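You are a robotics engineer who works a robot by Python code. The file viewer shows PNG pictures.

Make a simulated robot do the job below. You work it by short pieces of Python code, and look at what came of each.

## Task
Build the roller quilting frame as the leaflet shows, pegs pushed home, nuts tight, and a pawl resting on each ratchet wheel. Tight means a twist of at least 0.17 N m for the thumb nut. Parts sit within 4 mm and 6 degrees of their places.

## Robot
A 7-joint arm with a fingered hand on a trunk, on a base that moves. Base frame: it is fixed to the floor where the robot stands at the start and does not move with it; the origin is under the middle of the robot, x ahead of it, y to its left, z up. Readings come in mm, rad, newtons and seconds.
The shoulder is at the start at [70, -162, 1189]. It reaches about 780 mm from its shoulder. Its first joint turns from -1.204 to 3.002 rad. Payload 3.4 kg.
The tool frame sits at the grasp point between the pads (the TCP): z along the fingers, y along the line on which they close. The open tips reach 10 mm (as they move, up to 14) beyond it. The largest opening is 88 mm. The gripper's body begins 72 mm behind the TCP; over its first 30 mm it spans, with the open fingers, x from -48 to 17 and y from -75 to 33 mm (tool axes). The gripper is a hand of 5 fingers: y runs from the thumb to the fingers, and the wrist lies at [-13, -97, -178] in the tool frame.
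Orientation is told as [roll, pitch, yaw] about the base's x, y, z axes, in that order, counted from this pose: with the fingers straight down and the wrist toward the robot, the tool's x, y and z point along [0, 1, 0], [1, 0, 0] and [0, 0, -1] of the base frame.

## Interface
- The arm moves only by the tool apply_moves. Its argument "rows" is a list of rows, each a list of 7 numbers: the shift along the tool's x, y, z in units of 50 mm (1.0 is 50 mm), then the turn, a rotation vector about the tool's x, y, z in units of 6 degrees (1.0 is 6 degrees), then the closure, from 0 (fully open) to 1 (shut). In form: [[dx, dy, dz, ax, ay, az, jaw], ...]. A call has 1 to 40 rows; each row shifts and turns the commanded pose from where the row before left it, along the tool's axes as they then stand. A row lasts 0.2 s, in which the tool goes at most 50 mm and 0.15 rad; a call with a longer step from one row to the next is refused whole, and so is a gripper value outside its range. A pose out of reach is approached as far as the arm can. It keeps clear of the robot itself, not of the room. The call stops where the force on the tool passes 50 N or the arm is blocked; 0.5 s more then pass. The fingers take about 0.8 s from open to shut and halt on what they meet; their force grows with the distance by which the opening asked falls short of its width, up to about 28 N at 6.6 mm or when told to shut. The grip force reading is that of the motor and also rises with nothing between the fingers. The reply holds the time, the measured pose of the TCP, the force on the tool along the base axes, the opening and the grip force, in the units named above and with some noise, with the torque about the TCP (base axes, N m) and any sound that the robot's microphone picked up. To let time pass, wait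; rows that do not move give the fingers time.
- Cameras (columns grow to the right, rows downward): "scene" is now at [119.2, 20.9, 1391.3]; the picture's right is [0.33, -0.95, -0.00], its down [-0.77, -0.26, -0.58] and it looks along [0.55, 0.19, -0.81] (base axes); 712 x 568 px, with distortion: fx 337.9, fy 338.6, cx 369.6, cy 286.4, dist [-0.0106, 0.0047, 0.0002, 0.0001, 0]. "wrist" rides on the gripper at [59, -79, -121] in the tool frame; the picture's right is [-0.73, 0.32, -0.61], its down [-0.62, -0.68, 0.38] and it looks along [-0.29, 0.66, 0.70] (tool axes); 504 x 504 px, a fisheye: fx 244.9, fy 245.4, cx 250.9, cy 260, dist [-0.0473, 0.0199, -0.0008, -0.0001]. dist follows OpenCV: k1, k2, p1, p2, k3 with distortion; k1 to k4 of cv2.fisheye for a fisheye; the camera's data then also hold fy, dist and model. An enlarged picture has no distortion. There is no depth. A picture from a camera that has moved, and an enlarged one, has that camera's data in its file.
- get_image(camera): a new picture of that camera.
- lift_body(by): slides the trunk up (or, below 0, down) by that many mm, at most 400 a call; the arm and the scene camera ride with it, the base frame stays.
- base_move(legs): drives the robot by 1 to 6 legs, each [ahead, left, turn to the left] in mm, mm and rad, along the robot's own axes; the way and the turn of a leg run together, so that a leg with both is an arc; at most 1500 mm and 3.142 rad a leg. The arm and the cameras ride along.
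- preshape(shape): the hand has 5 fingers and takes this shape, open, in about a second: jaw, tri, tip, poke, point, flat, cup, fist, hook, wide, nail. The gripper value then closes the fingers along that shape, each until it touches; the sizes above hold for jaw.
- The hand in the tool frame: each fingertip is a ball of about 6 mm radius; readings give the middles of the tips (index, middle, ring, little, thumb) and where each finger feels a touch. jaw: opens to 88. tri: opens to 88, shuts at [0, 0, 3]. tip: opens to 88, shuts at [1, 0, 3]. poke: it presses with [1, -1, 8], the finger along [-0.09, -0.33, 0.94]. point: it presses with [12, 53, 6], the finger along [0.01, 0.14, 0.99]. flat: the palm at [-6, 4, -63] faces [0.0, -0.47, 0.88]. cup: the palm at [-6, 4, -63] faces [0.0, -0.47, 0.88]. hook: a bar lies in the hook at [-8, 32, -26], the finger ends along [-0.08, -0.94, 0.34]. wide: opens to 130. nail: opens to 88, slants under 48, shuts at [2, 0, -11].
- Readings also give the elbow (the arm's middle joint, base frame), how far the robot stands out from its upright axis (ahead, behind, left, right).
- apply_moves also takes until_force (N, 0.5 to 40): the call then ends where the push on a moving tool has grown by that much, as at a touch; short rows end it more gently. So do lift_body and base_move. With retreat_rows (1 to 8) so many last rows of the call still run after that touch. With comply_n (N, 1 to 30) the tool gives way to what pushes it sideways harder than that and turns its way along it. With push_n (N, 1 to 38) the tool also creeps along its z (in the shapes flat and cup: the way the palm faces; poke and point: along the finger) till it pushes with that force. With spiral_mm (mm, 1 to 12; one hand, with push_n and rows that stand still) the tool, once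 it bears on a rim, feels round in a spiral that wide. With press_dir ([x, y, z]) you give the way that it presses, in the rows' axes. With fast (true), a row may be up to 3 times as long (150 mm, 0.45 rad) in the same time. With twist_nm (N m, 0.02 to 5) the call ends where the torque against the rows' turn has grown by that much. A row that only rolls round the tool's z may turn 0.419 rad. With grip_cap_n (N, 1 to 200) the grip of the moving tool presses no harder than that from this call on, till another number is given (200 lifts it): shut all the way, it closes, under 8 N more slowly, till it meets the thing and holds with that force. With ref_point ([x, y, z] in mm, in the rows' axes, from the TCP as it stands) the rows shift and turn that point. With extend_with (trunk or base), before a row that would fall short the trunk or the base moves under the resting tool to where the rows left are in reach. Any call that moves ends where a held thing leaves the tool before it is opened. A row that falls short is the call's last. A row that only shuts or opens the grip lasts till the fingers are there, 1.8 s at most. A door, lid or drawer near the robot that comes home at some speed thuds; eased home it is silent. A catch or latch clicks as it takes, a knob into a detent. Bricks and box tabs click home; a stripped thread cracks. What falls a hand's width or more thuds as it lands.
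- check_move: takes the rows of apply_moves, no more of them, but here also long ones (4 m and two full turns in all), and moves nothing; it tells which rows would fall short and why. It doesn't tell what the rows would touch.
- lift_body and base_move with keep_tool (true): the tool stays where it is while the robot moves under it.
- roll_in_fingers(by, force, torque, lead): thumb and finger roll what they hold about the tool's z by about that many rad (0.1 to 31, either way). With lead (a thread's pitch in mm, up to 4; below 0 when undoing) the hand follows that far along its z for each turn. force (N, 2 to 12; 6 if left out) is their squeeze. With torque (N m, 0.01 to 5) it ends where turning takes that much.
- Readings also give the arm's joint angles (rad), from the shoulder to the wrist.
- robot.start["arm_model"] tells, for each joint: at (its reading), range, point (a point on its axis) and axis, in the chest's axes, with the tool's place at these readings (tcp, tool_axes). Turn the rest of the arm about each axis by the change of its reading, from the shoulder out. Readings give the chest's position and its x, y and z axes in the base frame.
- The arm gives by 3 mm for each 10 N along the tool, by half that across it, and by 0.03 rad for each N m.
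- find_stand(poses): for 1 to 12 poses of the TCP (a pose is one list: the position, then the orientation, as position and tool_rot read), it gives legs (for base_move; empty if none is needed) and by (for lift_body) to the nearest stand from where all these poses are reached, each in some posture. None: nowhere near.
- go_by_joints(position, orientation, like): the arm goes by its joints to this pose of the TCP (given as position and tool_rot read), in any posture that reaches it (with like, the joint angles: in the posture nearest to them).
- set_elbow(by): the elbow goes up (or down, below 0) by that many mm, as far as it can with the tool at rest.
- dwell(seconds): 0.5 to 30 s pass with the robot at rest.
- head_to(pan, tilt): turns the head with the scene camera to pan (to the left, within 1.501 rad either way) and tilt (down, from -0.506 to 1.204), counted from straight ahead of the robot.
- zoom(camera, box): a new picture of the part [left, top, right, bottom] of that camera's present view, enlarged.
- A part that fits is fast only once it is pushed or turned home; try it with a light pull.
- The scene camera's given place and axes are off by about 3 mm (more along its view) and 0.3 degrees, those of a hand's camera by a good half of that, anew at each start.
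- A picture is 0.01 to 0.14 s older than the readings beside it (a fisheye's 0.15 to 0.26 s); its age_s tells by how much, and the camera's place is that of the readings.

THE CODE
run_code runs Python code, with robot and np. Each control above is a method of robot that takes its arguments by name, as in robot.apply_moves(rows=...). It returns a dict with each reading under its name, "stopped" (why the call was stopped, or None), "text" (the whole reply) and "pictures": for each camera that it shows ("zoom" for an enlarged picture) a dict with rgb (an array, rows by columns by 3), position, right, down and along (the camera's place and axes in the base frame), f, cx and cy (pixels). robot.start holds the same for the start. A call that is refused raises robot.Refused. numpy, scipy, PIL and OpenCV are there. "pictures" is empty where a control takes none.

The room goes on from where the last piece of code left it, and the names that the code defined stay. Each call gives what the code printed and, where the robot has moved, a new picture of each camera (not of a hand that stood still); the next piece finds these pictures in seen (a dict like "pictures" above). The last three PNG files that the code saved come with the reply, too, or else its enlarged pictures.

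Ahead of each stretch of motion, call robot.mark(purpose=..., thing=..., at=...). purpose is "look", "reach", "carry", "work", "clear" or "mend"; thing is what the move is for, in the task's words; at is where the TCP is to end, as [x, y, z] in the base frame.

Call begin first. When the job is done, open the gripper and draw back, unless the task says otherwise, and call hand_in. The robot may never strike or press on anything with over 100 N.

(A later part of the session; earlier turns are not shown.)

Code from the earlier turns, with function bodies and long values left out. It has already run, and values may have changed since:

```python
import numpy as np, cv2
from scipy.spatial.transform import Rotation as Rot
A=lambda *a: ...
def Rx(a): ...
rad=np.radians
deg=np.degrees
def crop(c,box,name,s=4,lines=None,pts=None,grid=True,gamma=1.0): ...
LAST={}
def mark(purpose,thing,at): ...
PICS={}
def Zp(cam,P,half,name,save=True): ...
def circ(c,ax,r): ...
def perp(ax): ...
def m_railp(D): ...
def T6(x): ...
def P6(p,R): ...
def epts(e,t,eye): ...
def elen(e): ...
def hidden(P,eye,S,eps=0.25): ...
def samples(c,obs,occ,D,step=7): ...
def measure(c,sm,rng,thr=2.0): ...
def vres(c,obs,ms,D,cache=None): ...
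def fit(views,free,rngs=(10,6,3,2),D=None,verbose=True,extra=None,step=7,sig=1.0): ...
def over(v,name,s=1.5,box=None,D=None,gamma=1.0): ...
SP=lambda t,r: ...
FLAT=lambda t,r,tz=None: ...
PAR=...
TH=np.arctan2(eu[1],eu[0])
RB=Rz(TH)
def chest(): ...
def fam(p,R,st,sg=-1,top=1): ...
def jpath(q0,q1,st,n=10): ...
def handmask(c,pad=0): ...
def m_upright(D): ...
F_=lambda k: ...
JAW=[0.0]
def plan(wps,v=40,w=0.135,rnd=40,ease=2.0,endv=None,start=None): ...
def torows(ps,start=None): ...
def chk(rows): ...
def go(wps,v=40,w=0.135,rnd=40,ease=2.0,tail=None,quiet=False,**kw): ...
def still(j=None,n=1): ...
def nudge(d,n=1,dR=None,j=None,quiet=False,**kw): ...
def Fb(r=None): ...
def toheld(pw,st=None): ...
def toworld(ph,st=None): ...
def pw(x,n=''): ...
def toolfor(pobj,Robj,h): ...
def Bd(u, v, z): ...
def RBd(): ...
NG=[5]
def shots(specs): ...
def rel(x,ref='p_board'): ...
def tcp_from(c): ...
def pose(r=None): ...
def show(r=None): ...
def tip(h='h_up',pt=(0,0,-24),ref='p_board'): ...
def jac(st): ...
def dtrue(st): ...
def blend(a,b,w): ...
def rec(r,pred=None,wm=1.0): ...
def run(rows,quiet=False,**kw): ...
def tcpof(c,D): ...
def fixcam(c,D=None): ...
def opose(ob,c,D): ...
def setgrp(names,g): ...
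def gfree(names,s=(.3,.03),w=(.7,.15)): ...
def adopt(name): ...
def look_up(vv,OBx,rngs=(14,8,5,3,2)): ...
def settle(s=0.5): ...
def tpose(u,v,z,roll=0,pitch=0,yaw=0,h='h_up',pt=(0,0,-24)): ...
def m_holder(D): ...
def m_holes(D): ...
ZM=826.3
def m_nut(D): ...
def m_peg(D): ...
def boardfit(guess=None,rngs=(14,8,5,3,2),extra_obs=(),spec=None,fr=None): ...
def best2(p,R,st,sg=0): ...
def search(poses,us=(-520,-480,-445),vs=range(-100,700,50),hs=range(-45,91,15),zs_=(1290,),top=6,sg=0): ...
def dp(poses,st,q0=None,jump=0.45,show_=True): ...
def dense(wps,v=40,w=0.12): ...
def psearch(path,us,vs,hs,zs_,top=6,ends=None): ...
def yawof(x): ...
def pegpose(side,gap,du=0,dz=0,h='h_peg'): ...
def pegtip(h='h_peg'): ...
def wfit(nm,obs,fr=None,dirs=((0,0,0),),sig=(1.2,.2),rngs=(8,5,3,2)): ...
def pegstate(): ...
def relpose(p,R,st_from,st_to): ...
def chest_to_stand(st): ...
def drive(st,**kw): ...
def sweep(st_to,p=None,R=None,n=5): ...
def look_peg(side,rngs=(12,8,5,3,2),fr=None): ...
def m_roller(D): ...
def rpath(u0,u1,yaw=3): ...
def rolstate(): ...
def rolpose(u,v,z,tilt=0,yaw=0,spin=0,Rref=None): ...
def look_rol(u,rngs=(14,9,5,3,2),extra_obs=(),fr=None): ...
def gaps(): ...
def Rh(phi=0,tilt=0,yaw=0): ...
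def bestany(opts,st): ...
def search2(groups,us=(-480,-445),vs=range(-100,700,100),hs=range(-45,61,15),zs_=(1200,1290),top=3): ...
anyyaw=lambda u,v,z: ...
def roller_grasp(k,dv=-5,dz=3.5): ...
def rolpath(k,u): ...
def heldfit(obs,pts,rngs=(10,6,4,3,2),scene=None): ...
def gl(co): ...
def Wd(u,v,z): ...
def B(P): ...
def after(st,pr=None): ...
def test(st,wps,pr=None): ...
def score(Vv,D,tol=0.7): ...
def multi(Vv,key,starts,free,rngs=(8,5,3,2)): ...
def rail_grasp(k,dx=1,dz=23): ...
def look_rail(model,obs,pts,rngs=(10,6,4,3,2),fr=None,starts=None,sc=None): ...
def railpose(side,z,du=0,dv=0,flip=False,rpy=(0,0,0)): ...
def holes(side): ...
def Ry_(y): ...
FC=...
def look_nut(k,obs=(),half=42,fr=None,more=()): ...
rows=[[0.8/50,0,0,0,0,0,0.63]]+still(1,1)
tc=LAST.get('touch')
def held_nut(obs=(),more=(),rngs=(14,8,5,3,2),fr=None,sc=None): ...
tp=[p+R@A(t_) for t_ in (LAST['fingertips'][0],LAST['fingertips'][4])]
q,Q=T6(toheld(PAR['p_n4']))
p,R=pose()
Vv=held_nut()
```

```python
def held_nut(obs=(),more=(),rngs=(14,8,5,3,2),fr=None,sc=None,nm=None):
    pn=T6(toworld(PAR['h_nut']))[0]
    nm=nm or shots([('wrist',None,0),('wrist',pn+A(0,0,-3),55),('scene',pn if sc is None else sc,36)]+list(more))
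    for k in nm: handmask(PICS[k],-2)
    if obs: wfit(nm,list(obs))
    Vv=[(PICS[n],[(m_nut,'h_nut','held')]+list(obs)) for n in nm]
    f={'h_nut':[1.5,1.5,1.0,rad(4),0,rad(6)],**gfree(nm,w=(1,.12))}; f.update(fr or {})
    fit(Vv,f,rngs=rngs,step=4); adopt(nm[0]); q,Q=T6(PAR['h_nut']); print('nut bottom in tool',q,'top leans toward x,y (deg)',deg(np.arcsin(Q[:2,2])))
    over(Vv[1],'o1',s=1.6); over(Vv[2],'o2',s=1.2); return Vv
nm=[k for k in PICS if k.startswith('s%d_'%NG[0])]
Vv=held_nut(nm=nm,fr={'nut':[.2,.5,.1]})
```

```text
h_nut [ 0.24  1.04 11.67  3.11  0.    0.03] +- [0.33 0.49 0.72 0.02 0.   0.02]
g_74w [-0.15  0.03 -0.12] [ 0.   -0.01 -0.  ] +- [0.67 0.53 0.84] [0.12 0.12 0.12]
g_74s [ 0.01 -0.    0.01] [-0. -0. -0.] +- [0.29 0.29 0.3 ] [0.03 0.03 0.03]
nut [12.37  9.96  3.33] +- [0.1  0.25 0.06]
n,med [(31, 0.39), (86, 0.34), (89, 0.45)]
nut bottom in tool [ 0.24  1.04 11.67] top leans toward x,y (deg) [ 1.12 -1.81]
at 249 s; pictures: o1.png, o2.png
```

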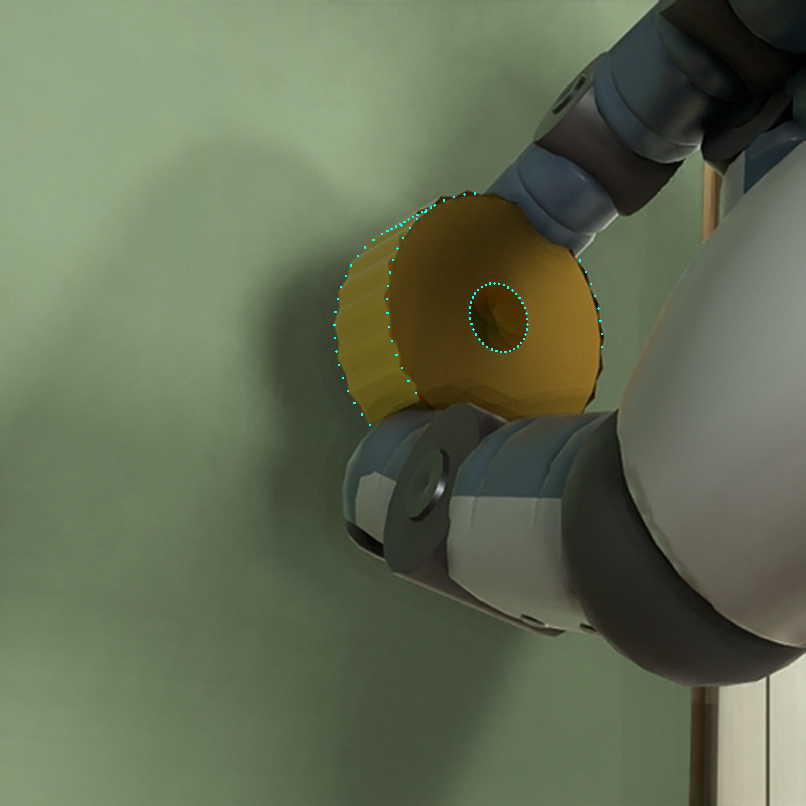

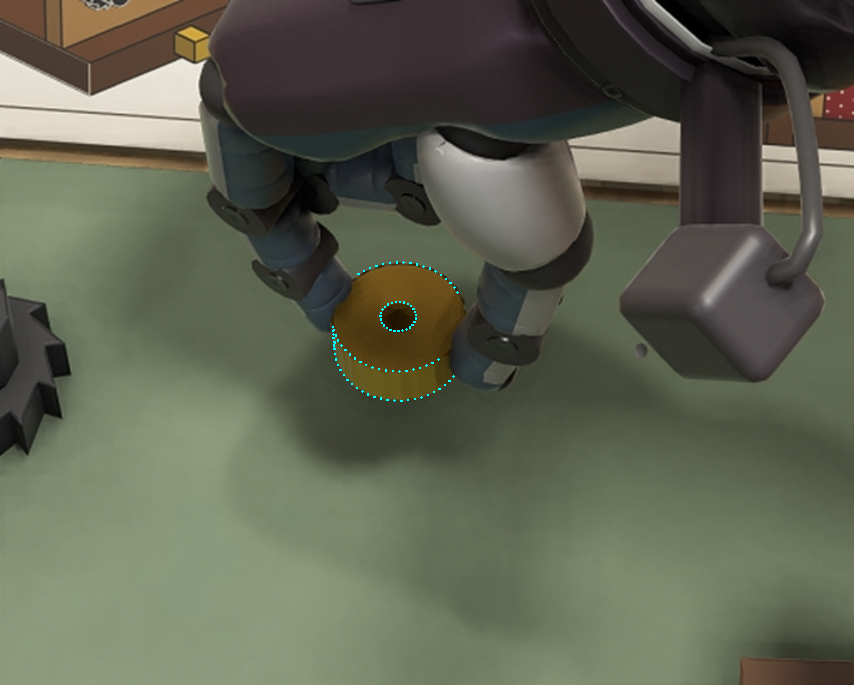

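```python
def m_tips(D):
    zt,rt=D['studtip']; sp=D['upright'][5]
    return [circ((x,0,zt),(0,0,1),rt) for x in(-sp/2,sp/2)],[]
PAR.setdefault('studtip',A(97.,2.1))
FT=FC+[(m_tips,'r_upR','p_board'),(m_tips,'r_upL','p_board')]
def studp(side,k,z):
    pu,Ru=T6(PAR['r_up'+side]); return Bd(*(pu+Ru@A(k*33.05,0,z)))
def nutpose(side,k,z,yaw=90,level=0.0):
    q,Q=T6(PAR['h_nut']); R=Ry_(yaw)
    if level:
        ax=R@Q[:,2]; c=np.cross(ax,A(0,0,1)); R=Rot.from_rotvec(level*c).as_matrix()@R
    return studp(side,k,z)-R@q,R
def nutstate(side,k):
    q,Q=T6(toworld(PAR['h_nut'])); return RBd().T@(q-studp(side,k,0)),deg(np.arcsin((RBd().T@Q[:,2])[:2]))
p,R=pose(); ph,Rq=nutpose('R',1,106)
wps=[(p+RB@A(-12,-15,112),R,1),(Bd(45,90,140),blend((p,R),(p,Rq),0.4)[1],1),(ph+A(0,0,22),Rq,1),(ph,Rq,1)]
ps=plan(wps,v=38,w=0.125,rnd=[50,50,20],ease=3); rows=torows(ps)+still(1,2)
print([B(q_).round(0).tolist() for q_,_,_ in ps[::2]])
t=chk(rows); print(len(rows),t[:200])
if t.startswith('every row'):
    r=run(rows); print(LAST['fingertips'])
    Vv=held_nut(FT,more=[('scene',Bd(0,-125,70),62)],sc=studp('R',1,100),fr={'studtip':[.5,.3]}); print(nutstate('R',1)); over(Vv[0],'o3',s=1.8)
```

```text
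[[103.0, 243.0, 886.0], [98.0, 236.0, 935.0], [73.0, 204.0, 990.0], [30.0, 145.0, 993.0], [1.0, 78.0, 994.0], [-1.0, 5.0, 994.0], [0.0, -67.0, 994.0], [0.0, -113.0, 989.0], [0.0, -115.0, 972.0]]
19 every row is in reach
fingertips at the last pose, as now bent (base frame): [[614.0, -16.0, 969.0], [627.0, -31.0, 1022.0], [640.0, -30.0, 1028.0], [649.0, -27.0, 1032.0], [622.0, -46.0, 970.0]]
t 253.4 B [  -0.9  -114.39  973.03] rpy [-0.09 -0.02 93.45] (read-true [-0.42 -0.53  0.67] ) F [-0.09 -0.35 -0.4 ] T [ 0.   -0.04  0.01] w 14.5 g 7.3 q [ 1.23  1.81 -1.8   1.71  2.37 -0.92 -1.69] stop: None
    {'touch': [[0.6, 12.5, 4.1], None, None, None, [-1.2, -10.9, 3.5]]}
[[-0.3, 16.9, 4.0], [-8.6, -2.1, -48.5], [-20.9, -3.9, -55.1], [-30.1, -4.3, -58.1], [-0.5, -14.4, 2.9]]
h_nut [ 0.65  0.05 10.95  3.15  0.    0.01] +- [0.12 0.16 0.17 0.01 0.   0.01]
g_75w [-2.33  0.23 -0.27] [ 0.18 -0.01 -0.15] +- [0.09 0.11 0.17] [0.05 0.06 0.04]
g_75s [-0.23  0.06 -0.19] [ 0.01  0.03 -0.01] +- [0.23 0.23 0.25] [0.02 0.02 0.02]
studtip [97.09  2.02] +- [0.37 0.2 ]
n,med [(848, 0.5), (474, 0.47), (386, 0.37), (641, 0.46)]
nut bottom in tool [ 0.65  0.05 10.95] top leans toward x,y (deg) [0.2  0.63]
(array([ -3.86,   0.28, 107.11]), array([-0.34,  0.44]))
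at 253 s; pictures: scene, wrist, o1.png, o2.png, o3.png
```

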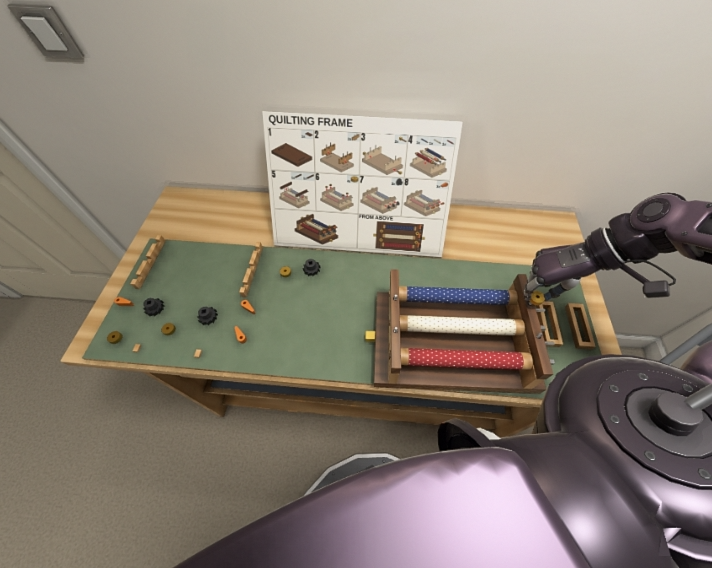

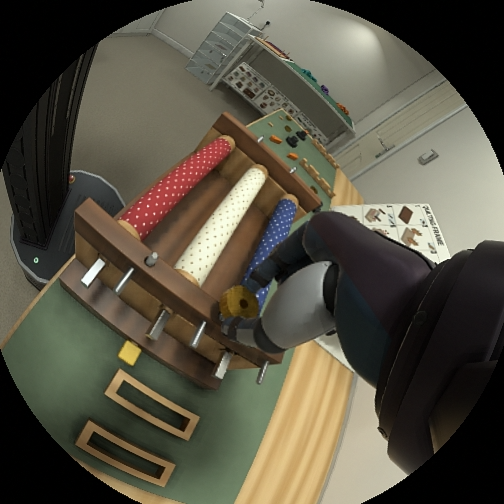

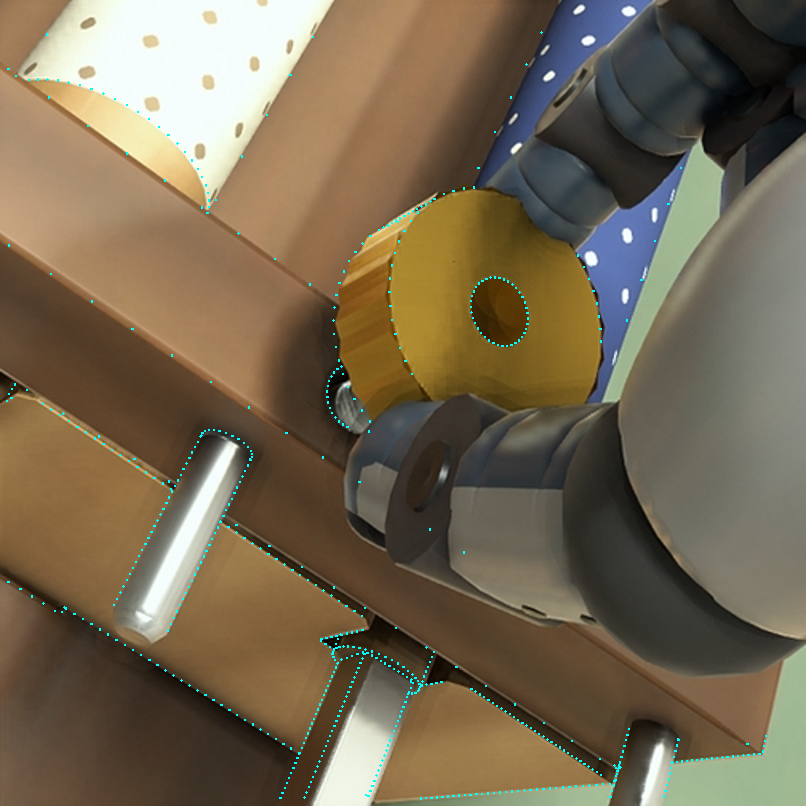

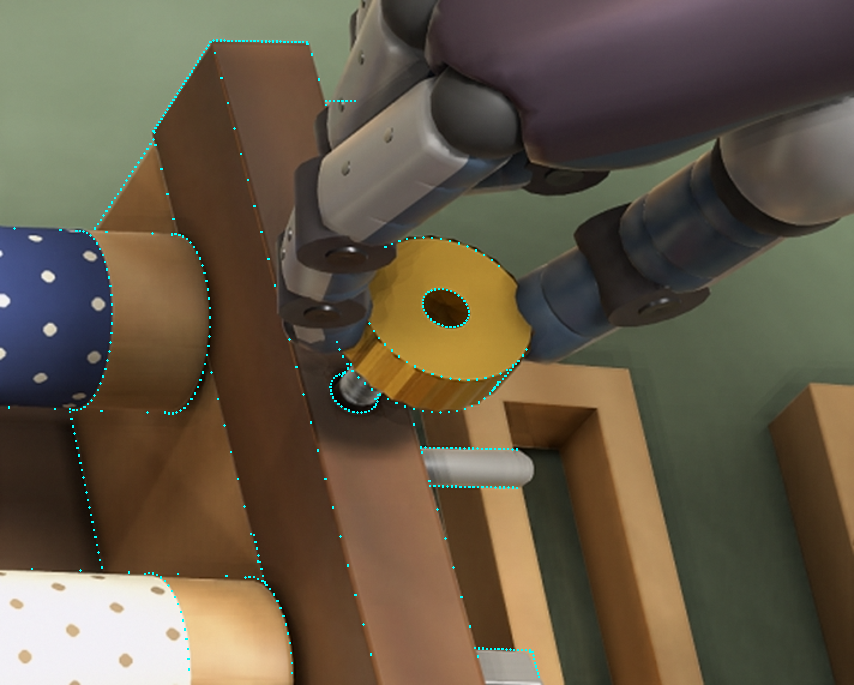

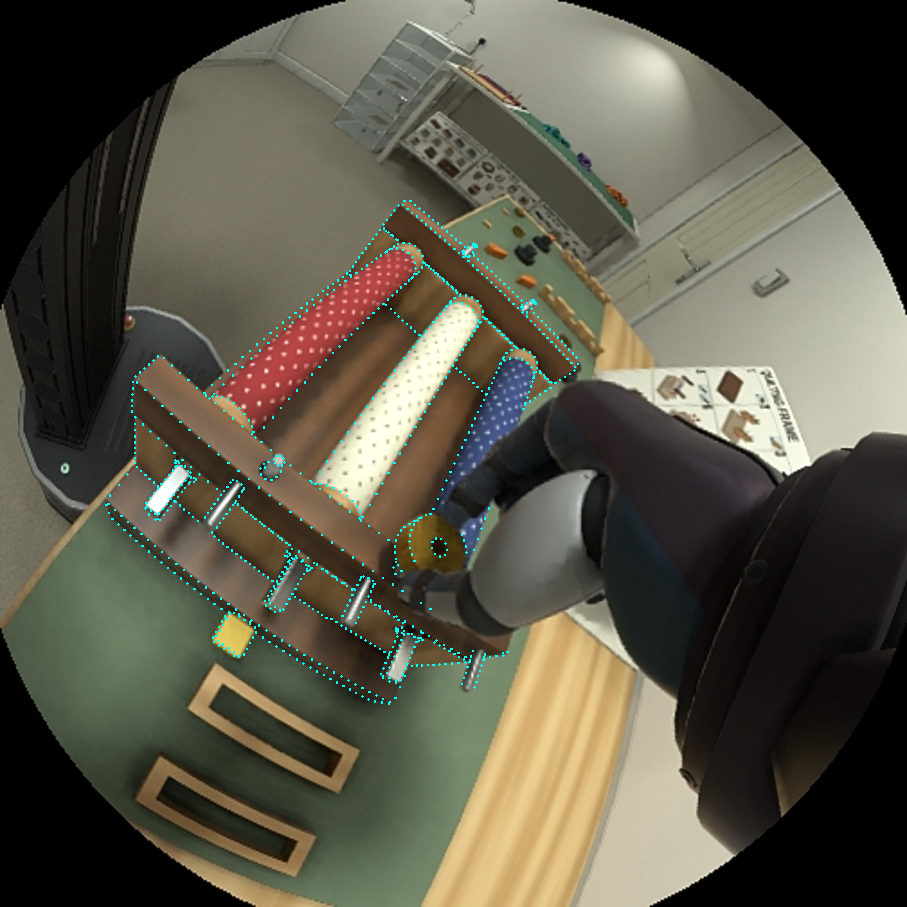

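```python
g_=NG[0]; ex=[]
for i,(P_,h_) in enumerate([(Bd(-66,-148,50),42),(Bd(0,-148,50),42),(Bd(66,-148,55),42),(Bd(0,-168,-12),30)]):
    n='sq%d'%i; Zp('wrist',P_,h_,n,False); ex.append(n)
setgrp(ex,str(g_))
a=nutpose('R',1,101); b=nutpose('R',1,93.5)
r=go([(a[0],a[1],1)],v=4,ease=1,quiet=True)
p,R=pose(); r=run(torows([(p+(b[0]-p)*k/9,b[1],1) for k in range(1,10)]),until_force=2); print(nutstate('R',1))
settle(0.5); show()
Vv=held_nut(FT,more=[('scene',Bd(0,-125,70),62)],sc=studp('R',1,100),rngs=(8,5,3,2)); print(nutstate('R',1))
```

```text
t 257.1 B [  -0.14 -113.55  959.05] rpy [ 0.48 -0.11 93.86] (read-true [-0.1  -0.17 -0.25] ) F [ 1.36  0.63 -0.6 ] T [-0.01 -0.05  0.02] w 15.5 g 7.7 q [ 1.22  1.77 -1.84  1.67  2.4  -0.9  -1.73] stop: stopped in row 9: the force on the tool changed by as much as was asked; the commanded pose now lies on the row's line, as far along as the tool got
    {'touch': [[-0.4, 11.7, 3.5], None, None, None, [-0.6, -10.7, 2.6]], 'stopped in row 9': "the force on the tool changed by as much as was asked; the commanded pose now lies on the row's line, as far along as the tool got"}
(array([-0.98,  0.19, 93.41]), array([0.27, 0.52]))
t 257.6 B [  -0.14 -113.55  959.05] rpy [ 0.48 -0.11 93.86] (read-true [-0.12 -0.27 -0.25] ) F [ 1.45  0.11 -0.4 ] T [-0.02 -0.01  0.05] w 15.5 g 7.0 q [ 1.22  1.77 -1.84  1.67  2.4  -0.9  -1.73] stop: None
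    {'touch': [[-0.6, 12.0, 3.2], None, None, None, [-1.6, -12.5, 3.6]]}
h_nut [-0.34 -0.73 10.8   3.14  0.    0.16] +- [0.11 0.16 0.17 0.01 0.   0.01]
g_76w [-0.75  0.37 -0.34] [ 0.16 -0.08 -0.04] +- [0.08 0.1  0.16] [0.05 0.06 0.04]
g_76s [-0.11  0.11 -0.12] [0.01 0.01 0.  ] +- [0.23 0.23 0.25] [0.02 0.02 0.02]
n,med [(842, 0.46), (448, 0.44), (357, 0.42), (621, 0.45)]
nut bottom in tool [-0.34 -0.73 10.8 ] top leans toward x,y (deg) [ 5.81 -0.08]
(array([-0.59,  0.  , 93.21]), array([-5.45, -0.35]))
at 258 s; pictures: scene, wrist, o1.png, o2.png
```

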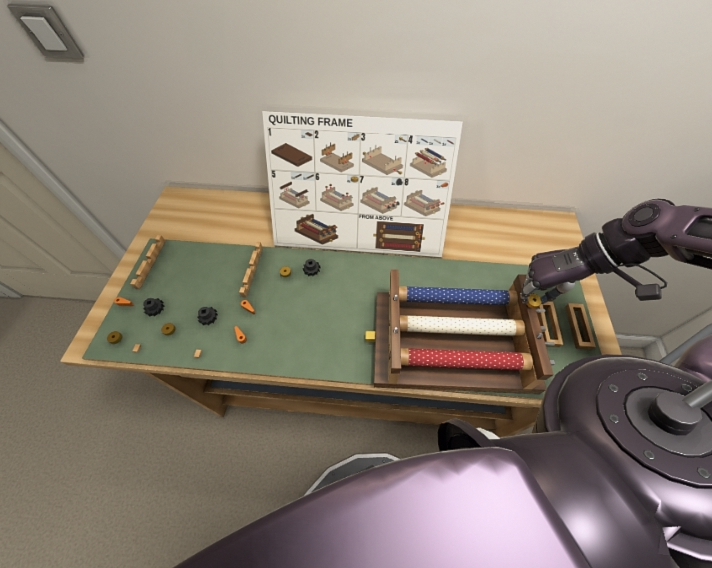

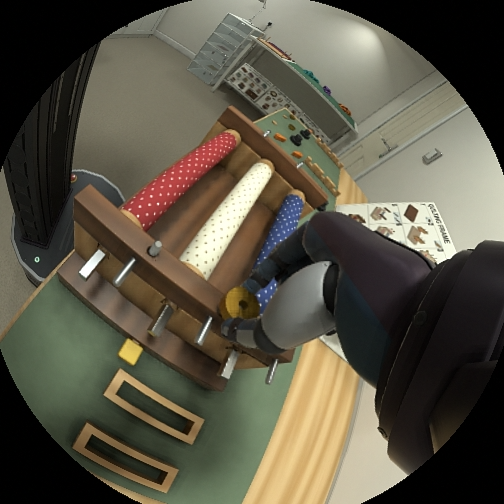

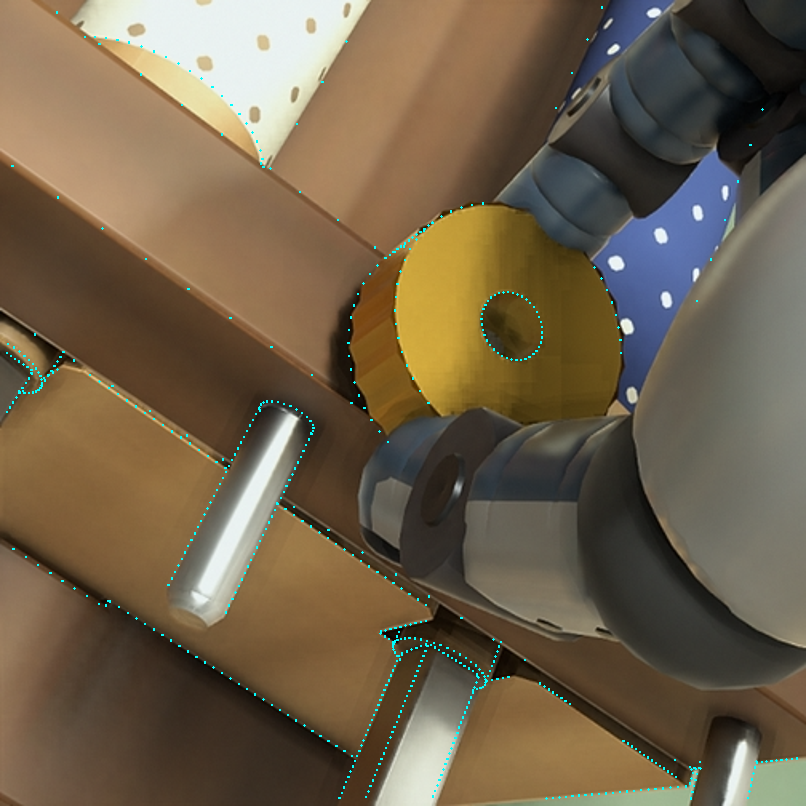

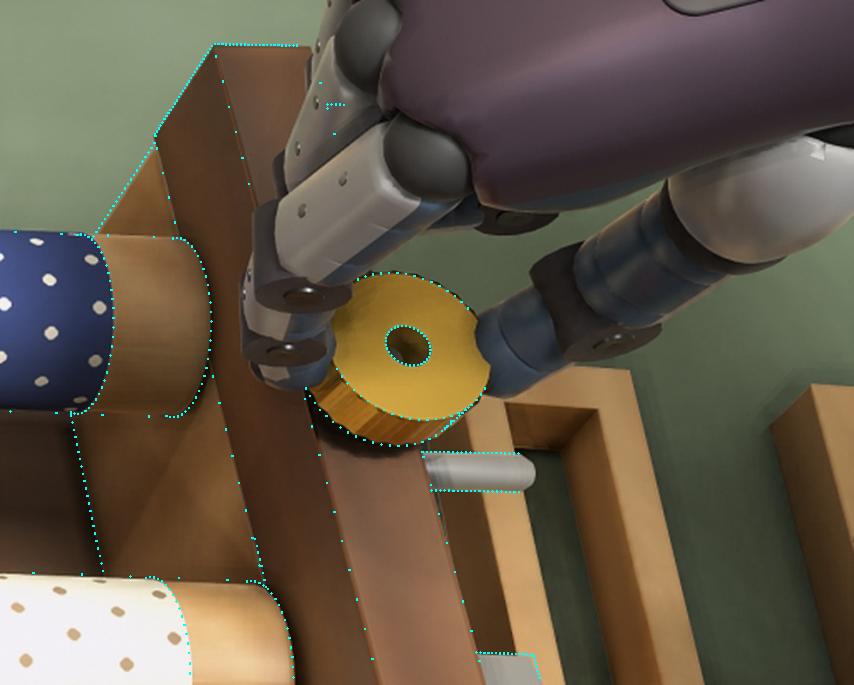

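```python
p,R=pose()
r=run(torows([(p+RBd()@A(0.8*k,0.1*k,0),R,1) for k in(1,2)])+still(1,1),quiet=True)
r=nudge((0,0,-4.2),n=7,until_force=2); settle(0.5); show()
Vv=held_nut(FT,more=[('scene',Bd(0,-125,70),62)],sc=studp('R',1,100),rngs=(12,8,5,3,2)); print(nutstate('R',1))
```

```text
t 260.9 B [   2.5  -112.95  956.28] rpy [ 0.53 -0.06 93.89] (read-true [ 0.11 -0.37 -0.18] ) F [0.67 0.26 0.4 ] T [-0.03 -0.   -0.01] w 15.6 g 6.9 q [ 1.22  1.76 -1.85  1.66  2.4  -0.9  -1.74] stop: stopped in row 7: the force on the tool changed by as much as was asked; the commanded pose now lies on the row's line, as far along as the tool got
    {'touch': [[0.3, 11.4, 3.4], None, None, None, [0.2, -12.3, 3.3]], 'stopped in row 7': "the force on the tool changed by as much as was asked; the commanded pose now lies on the row's line, as far along as the tool got"}
t 261.4 B [   2.5  -112.95  956.28] rpy [ 0.53 -0.06 93.89] (read-true [ 0.11 -0.37 -0.18] ) F [-0.11  0.18 -0.41] T [-0.02  0.04  0.03] w 15.6 g 7.1 q [ 1.22  1.76 -1.85  1.66  2.4  -0.9  -1.74] stop: None
    {'touch': [[-0.1, 12.7, 3.1], None, None, None, [0.0, -12.1, 3.7]]}
h_nut [ 1.04 -0.76 10.67  3.14  0.   -0.02] +- [0.11 0.14 0.16 0.01 0.   0.01]
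g_77w [-1.51 -0.25 -0.07] [ 0.17 -0.04 -0.07] +- [0.08 0.1  0.16] [0.05 0.06 0.04]
g_77s [-0.09  0.15 -0.14] [0.01 0.01 0.01] +- [0.23 0.23 0.25] [0.02 0.02 0.02]
n,med [(828, 0.44), (449, 0.46), (353, 0.36), (622, 0.46)]
nut bottom in tool [ 1.04 -0.76 10.67] top leans toward x,y (deg) [-0.61  0.01]
(array([-0.2 ,  0.01, 90.84]), array([ 1.05, -0.2 ]))
at 261 s; pictures: scene, wrist, o1.png, o2.png
```

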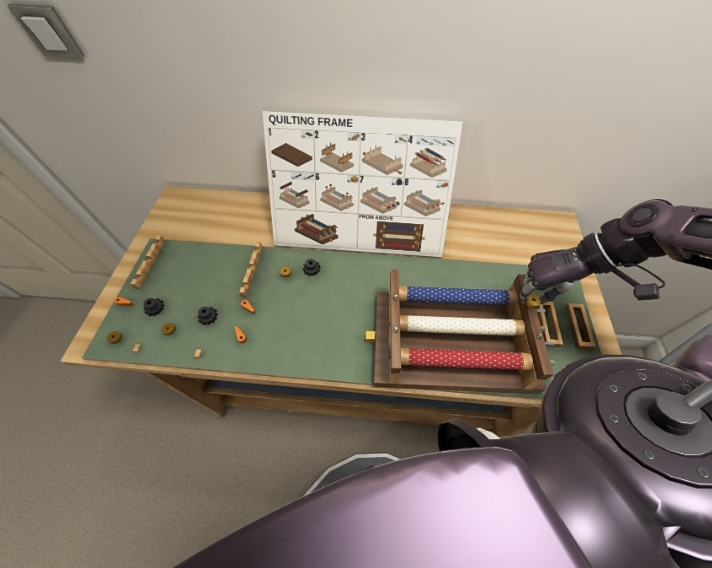

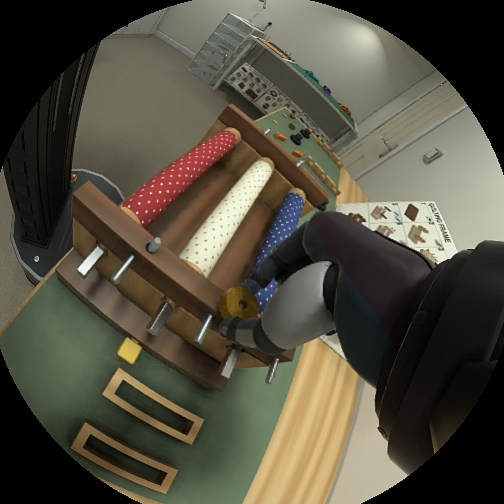

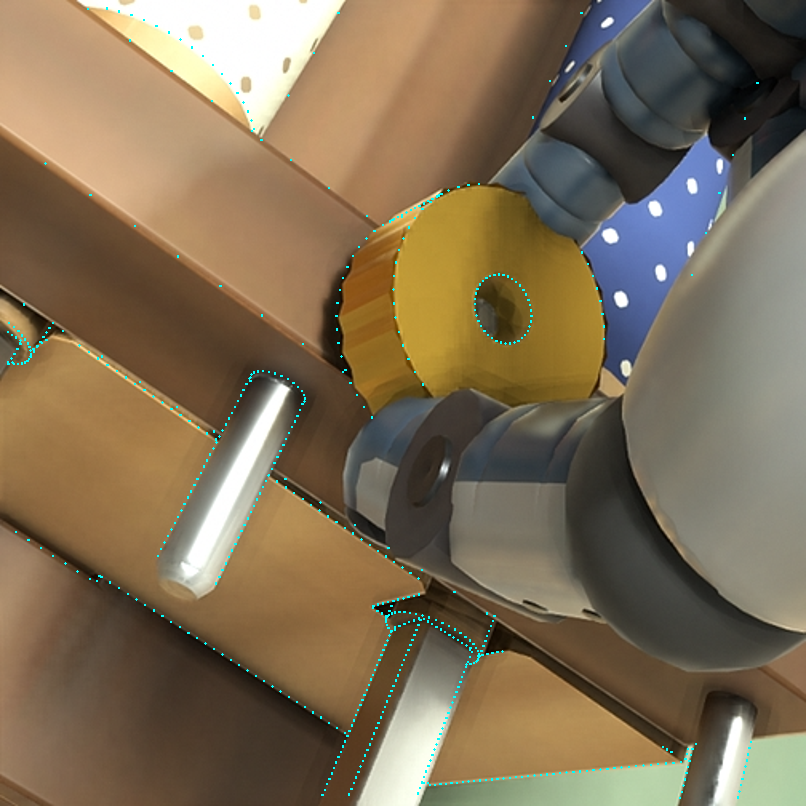

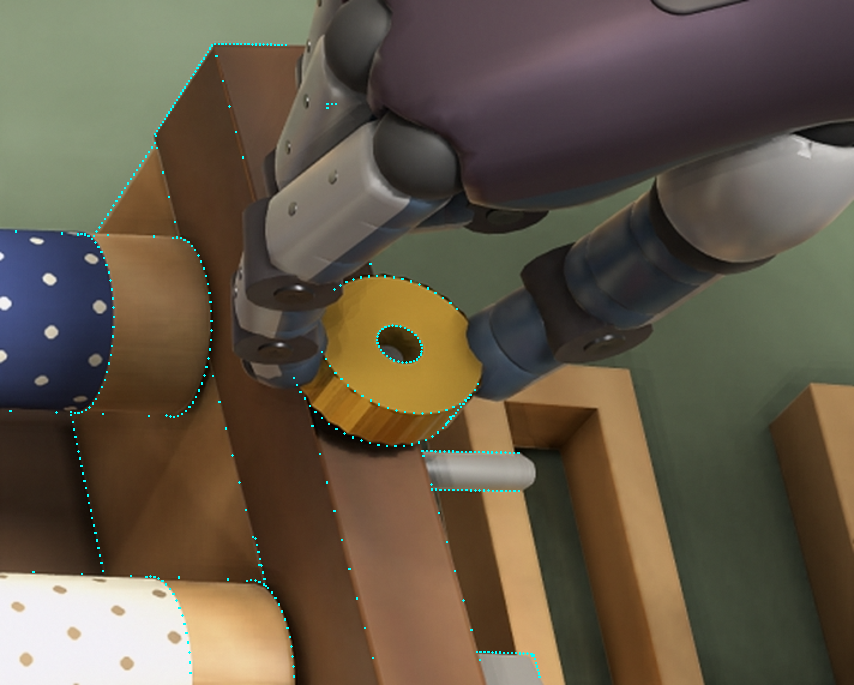

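```python
mark('work','thumb nut',studp('R',1,96.5))
p,R=pose(); r=run(torows([(p+RBd()@A(-0.5,-0.2,-0.7),R,1)]),quiet=True)
r=rec(robot.roll_in_fingers(by=6.3,force=6,torque=0.23,lead=1.0)); show(); print(r['text'])
```

```text
t 282.4 B [   0.92 -113.65  954.03] rpy [ 0.46 -0.07 93.89] (read-true [-0.13  0.42 -0.43] ) F [-0.2  -0.47  0.1 ] T [-0.02  0.   -0.03] w 21.8 g 0.2 q [ 1.22  1.76 -1.85  1.66  2.41 -0.89 -1.75] stop: None
    {'fingers rolled': 6.388, 'strokes': 10}
time: 282.4
position: [619.1, -29.9, 953.6]
tool_rot: [0.009, 0.0, 1.851]
wrist_force: [-0.1, -0.5, 0.1]
wrist_torque: [-0.02, 0.0, -0.03]
width: 21.8
grip_force: 0.2
shape: tip
fingertips: [[5.0, 19.9, 4.3], [-8.2, -2.8, -42.9], [-21.4, -4.5, -48.9], [-31.4, -5.8, -55.5], [-4.1, -18.8, 2.3]]
joint angles: [1.216, 1.761, -1.854, 1.656, 2.409, -0.888, -1.751]
elbow: [469.2, -213.9, 1286.5]
trunk travel left (down, up): [-770.0, 170.0]
robot x, y, heading: [126.3, 106.7, 0.739]
stands out: [330.0, 261.0, 261.0, 587.0]
chest position: [128.9, 104.6, 1284.1]
chest axes: [[0.74, 0.6726, 0.0003], [-0.6726, 0.74, 0.0026], [0.0015, -0.0022, 1.0]]
head pan, tilt: [-0.421, 1.002]
fingers rolled: 6.388
strokes: 10
at 282 s; pictures: scene, wrist
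```

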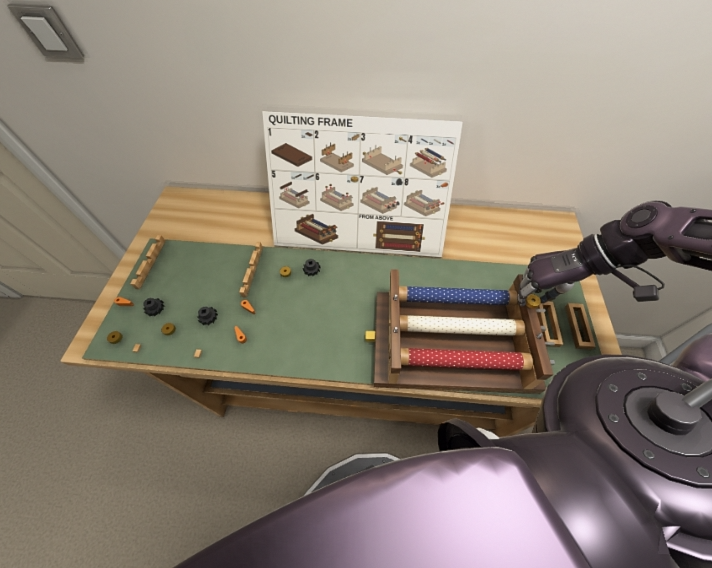

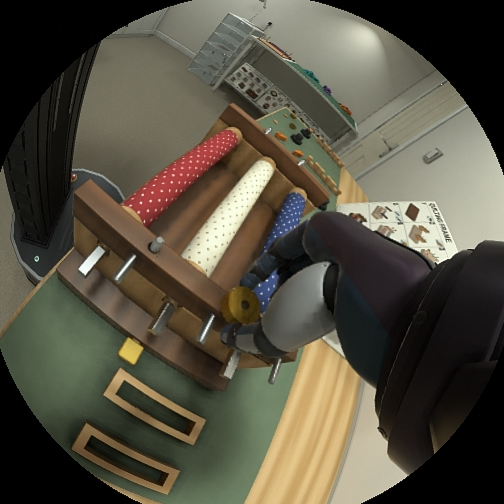

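```python
def seat_nut(key,side,k,z=None,obs=None,rngs=(10,6,4,3,2),pics=True):
    pu,Ru=T6(PAR['r_up'+side])
    if z is not None: PAR[key]=np.r_[pu+Ru@A(k*33.05,0,z),0,0,0]
    pn=Bd(*PAR[key][:3]); obs=list(FT if obs is None else obs)
    nm=shots([('wrist',None,0),('wrist',pn,55),('scene',pn,36),('scene',Bd(0,np.sign(pu[1])*125,70),62)])
    for n in nm: handmask(PICS[n],-1)
    wfit(nm,obs); Vv=[(PICS[n],[(m_nut,key,'p_board')]+obs) for n in nm]
    rk='r_rail1' if side=='R' else 'r_rail2'
    fit(Vv,{key:[.4,.4,1.5,rad(2),rad(2),0],rk:[.3,.3,.1,0,0,rad(.4)],'p_board':FLAT(.3,.1,.05),**gfree(nm,w=(1,.12))},rngs=rngs,step=4,verbose=False); adopt(nm[0])
    print(key,PAR[key][:3],deg(PAR[key][3:]),'gap to rail top %.2f'%(PAR[key][2]-PAR[rk][2]-PAR['rail'][2]),'| rail',PAR[rk][:3],deg(PAR[rk][5]).round(2),'| board',B(PAR['p_board'][:3]),deg(PAR['p_board'][5]-TH).round(2))
    print('nut bottom in tool',toheld(np.r_[Bd(*PAR[key][:3]),0,0,0])[:3])
    if pics: over(Vv[1],'o1',s=1.6); over(Vv[2],'o2',s=1.2)
    return Vv
Vv=seat_nut('r_nRf','R',1,z=89.8)
```

```text
r_nRf [  33.02 -124.62   89.95] [0.2  1.11 0.  ] gap to rail top 3.82 | rail [  -0.55 -124.62   58.39] 0.91 | board [-40.55   8.52 854.52] 3.5
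nut bottom in tool [ 0.22 -0.74  9.47]
at 282 s; pictures: o1.png, o2.png
```

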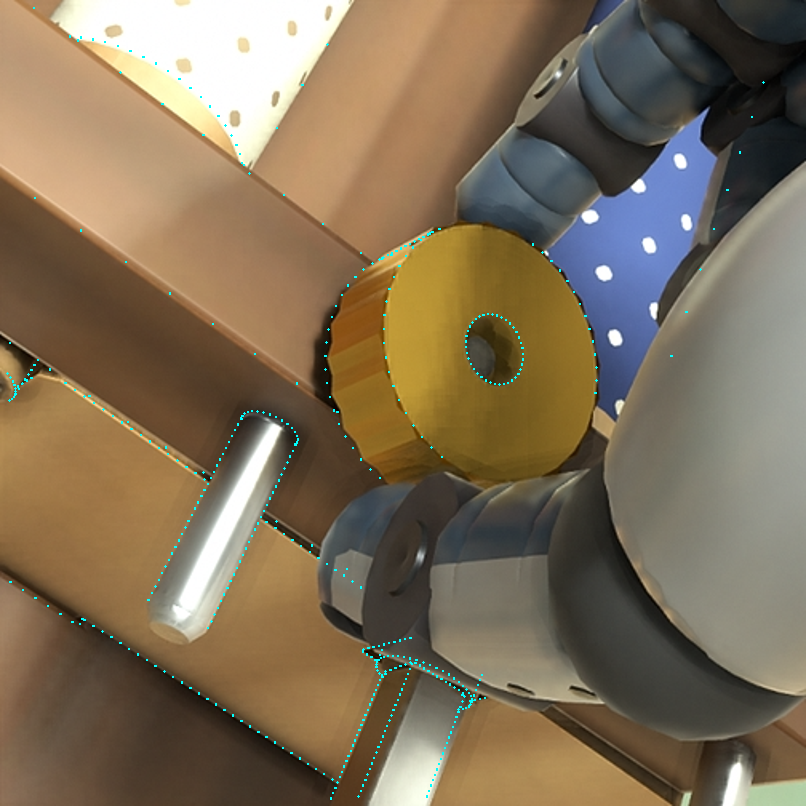

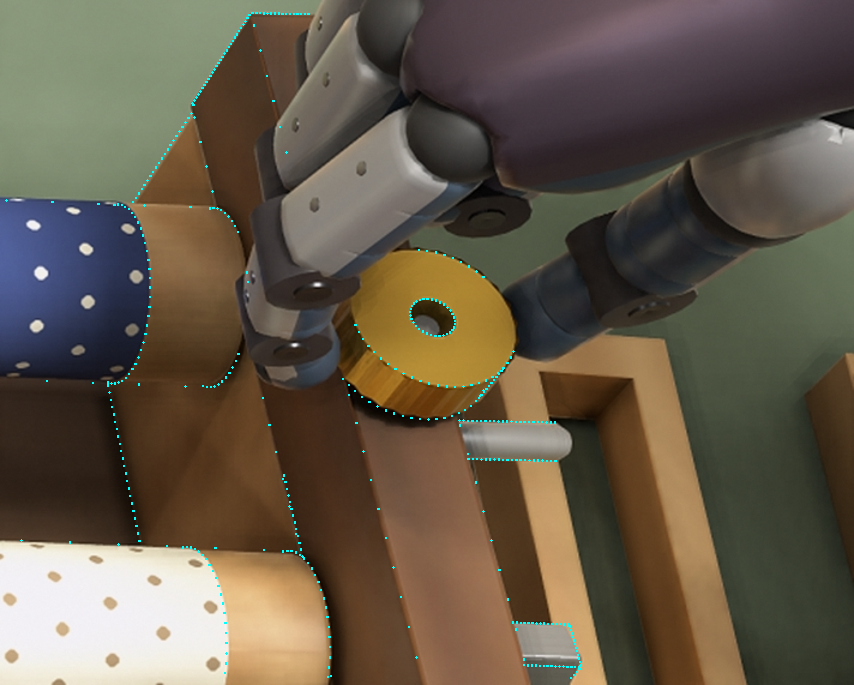

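```python
def rollon(by,force=6,torque=0.24):
    r=robot.roll_in_fingers(by=by,force=force,torque=torque,lead=1.0); rec(r); show(); return r
r=rollon(31)
print(r['text'][-400:])
```

```text
t 349.4 B [   3.5  -120.11  956.01] rpy [ 0.15 -0.1  63.35] (read-true [-0.1   0.08 -0.31] ) F [ 1.27 -0.06  0.1 ] T [ 0.   -0.04 -0.01] w 31.2 g 0.1 q [ 1.02  1.88 -1.78  1.84  2.49 -0.45 -1.42] stop: None
    {'fingers rolled': 15.115, 'strokes': 20}
6, 1.876, -1.778, 1.841, 2.489, -0.445, -1.422]
elbow: [447.0, -229.9, 1313.6]
trunk travel left (down, up): [-770.0, 170.0]
robot x, y, heading: [126.3, 106.7, 0.739]
stands out: [317.0, 261.0, 261.0, 562.0]
chest position: [128.7, 104.5, 1284.1]
chest axes: [[0.74, 0.6726, 0.0004], [-0.6726, 0.74, 0.0026], [0.0015, -0.0022, 1.0]]
head pan, tilt: [-0.421, 1.002]
fingers rolled: 15.115
strokes: 20
at 349 s; pictures: scene, wrist
```

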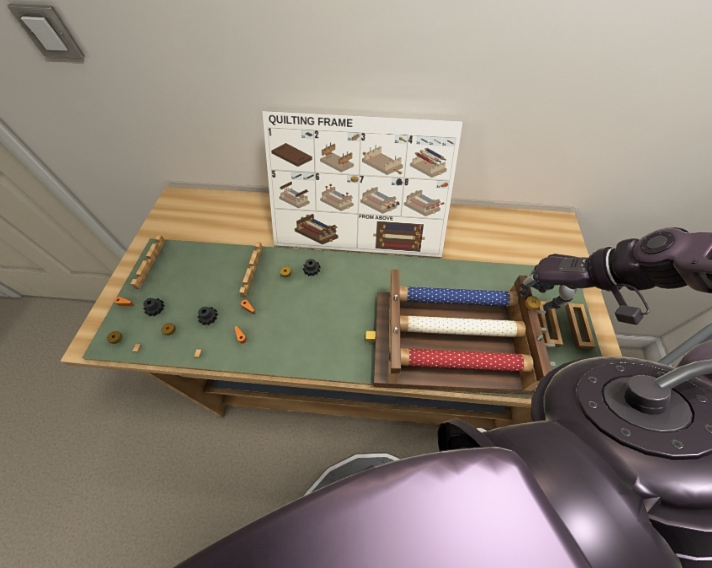

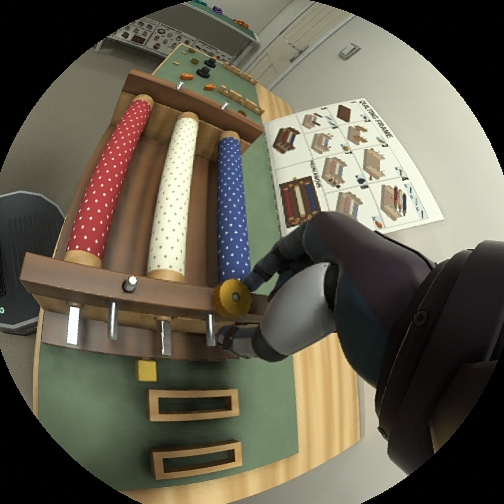

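```python
print(r['text']); print([k for k in r if k not in('text','pictures')])
nm=shots([('scene',Bd(0,0,40),110),('scene',Bd(0,-125,70),62)])
Vb=[(PICS[n],FT) for n in nm]; print(B(PAR['p_board'][:3]))
fit(Vb,{'p_board':FLAT(5,3,.1),**gfree(nm)},rngs=(16,10,6,4,3,2))
over(Vb[0],'o3',s=1.5)
Vv=seat_nut('r_nRf','R',1,z=87.5,rngs=(16,10,6,4,3,2))
```

```text
time: 349.4
position: [623.1, -36.0, 955.7]
tool_rot: [0.004, 0.0, 1.318]
wrist_force: [0.0, 0.5, 0.0]
mean force: [1.25, 0.21, 0.1]
wrist_torque: [0.01, -0.04, -0.01]
width: 31.2
grip_force: 0.1
shape: tip
fingertips: [[0.0, 21.9, 3.1], [-7.1, -3.2, -39.6], [-21.1, -6.1, -46.7], [-30.0, -7.9, -52.6], [0.0, -21.6, 1.6]]
joint angles: [1.016, 1.876, -1.778, 1.841, 2.489, -0.445, -1.422]
elbow: [447.0, -229.9, 1313.6]
trunk travel left (down, up): [-770.0, 170.0]
robot x, y, heading: [126.3, 106.7, 0.739]
stands out: [317.0, 261.0, 261.0, 562.0]
chest position: [128.7, 104.5, 1284.1]
chest axes: [[0.74, 0.6726, 0.0004], [-0.6726, 0.74, 0.0026], [0.0015, -0.0022, 1.0]]
head pan, tilt: [-0.421, 1.002]
fingers rolled: 15.115
strokes: 20
['stopped', 'time', 'position', 'tool_rot', 'wrist_force', 'mean force', 'wrist_torque', 'width', 'grip_force', 'shape', 'fingertips', 'joint angles', 'elbow', 'trunk travel left (down, up)', 'robot x, y, heading', 'stands out', 'chest position', 'chest axes', 'head pan, tilt', 'fingers rolled', 'strokes']
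[-40.55   8.52 854.52]
p_board [-41.97   7.78 854.51] rpy [0.   0.   2.97] +- [0.43 0.45 0.1 ] [0.   0.   0.04]
g_79s [0.   0.   0.02] [-0.01 -0.    0.  ] +- [0.3  0.3  0.21] [0.03 0.03 0.03]
n,med [(918, 0.47), (357, 0.49)]
r_nRf [  33.35 -124.75   88.03] [-0.76  0.35  0.  ] gap to rail top 1.92 | rail [  -0.33 -124.3    58.37] 0.83 | board [-42.03   7.66 854.51] 3.07
nut bottom in tool [ 6.18  2.13 13.39]
at 349 s; pictures: o3.png, o1.png, o2.png
```

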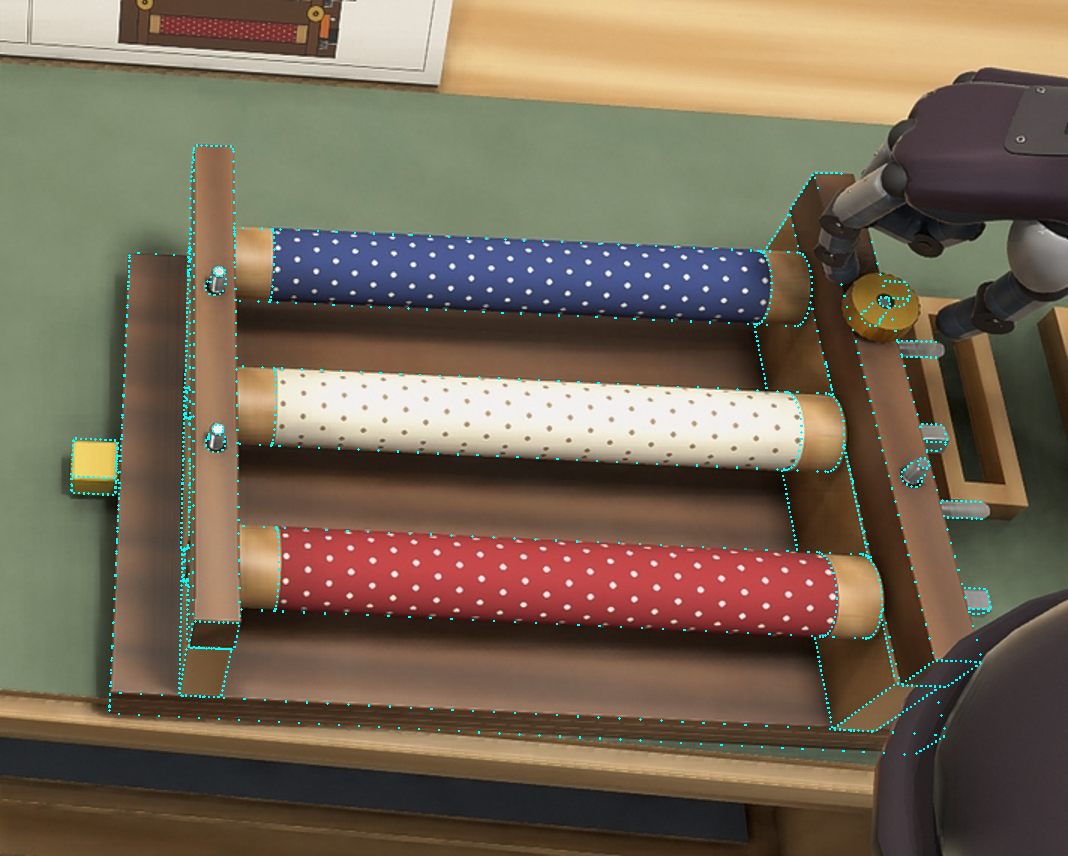

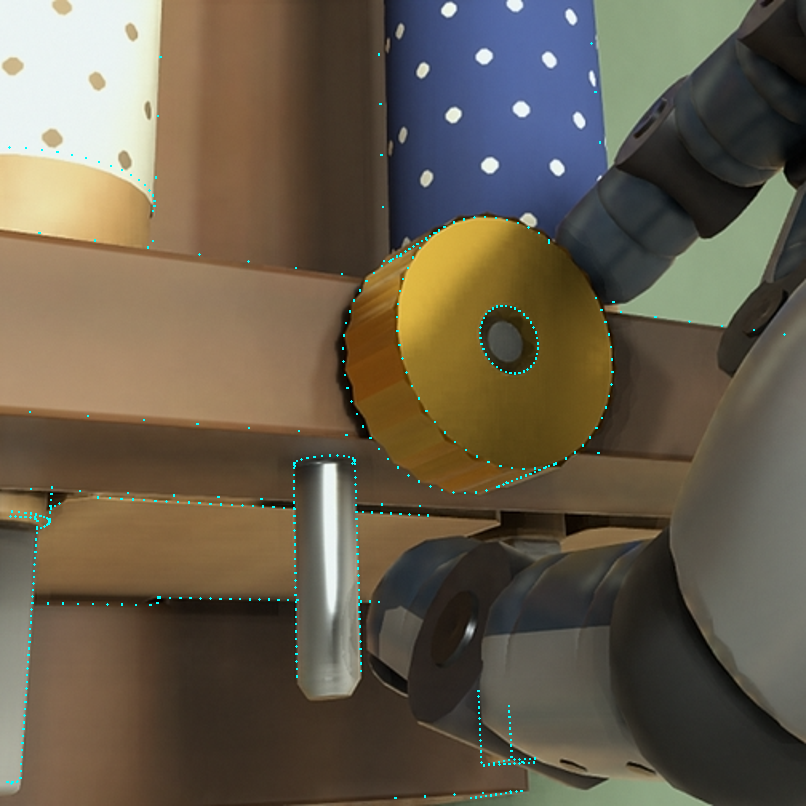

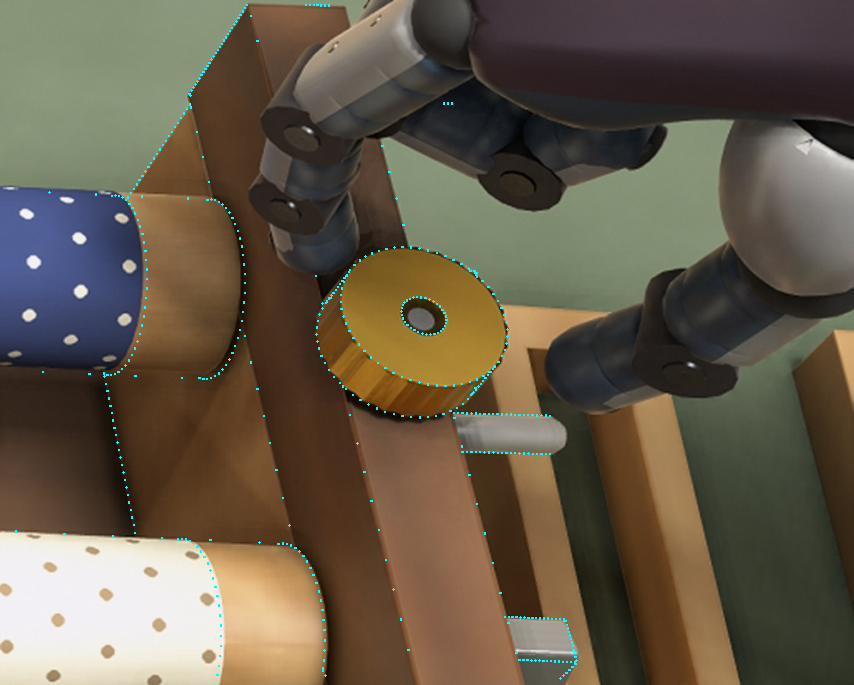

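```python
def over_nut(key,yaw=90,zb=10.8):
    R=Ry_(yaw); return Bd(*PAR[key][:3])-R@A(0.3,-0.6,zb),R
pt,Rt=over_nut('r_nRf'); JAW[0]=0.64
p,R=pose()
rows=torows(plan([(pt+A(0,0,1.5),blend((p,R),(p,Rt),0.3)[1],0.56),(pt,Rt,0.6)],v=4,w=0.12,rnd=3))+still(0.6,2)
t=chk(rows); print(len(rows),t[:60])
r=run(rows)
Vv=seat_nut('r_nRf','R',1)
```

```text
9 every row is in reach
fingertips at the last pose, as now be
t 351.3 B [  -1.57 -114.94  953.52] rpy [ 0.1   0.05 93.13] (read-true [ 0.3  -0.71 -0.12] ) F [-0.03  0.05 -0.01] T [ 0.01  0.02 -0.04] w 36.5 g 0.1 q [ 1.1   1.76 -1.77  1.67  2.45 -0.85 -1.77] stop: None
r_nRf [  33.16 -124.53   88.16] [-0.55  0.75  0.  ] gap to rail top 2.05 | rail [  -0.29 -124.23   58.37] 0.82 | board [-42.13   7.53 854.51] 3.08
nut bottom in tool [ 0.29 -0.21 10.77]
at 351 s; pictures: scene, wrist, o1.png, o2.png
```

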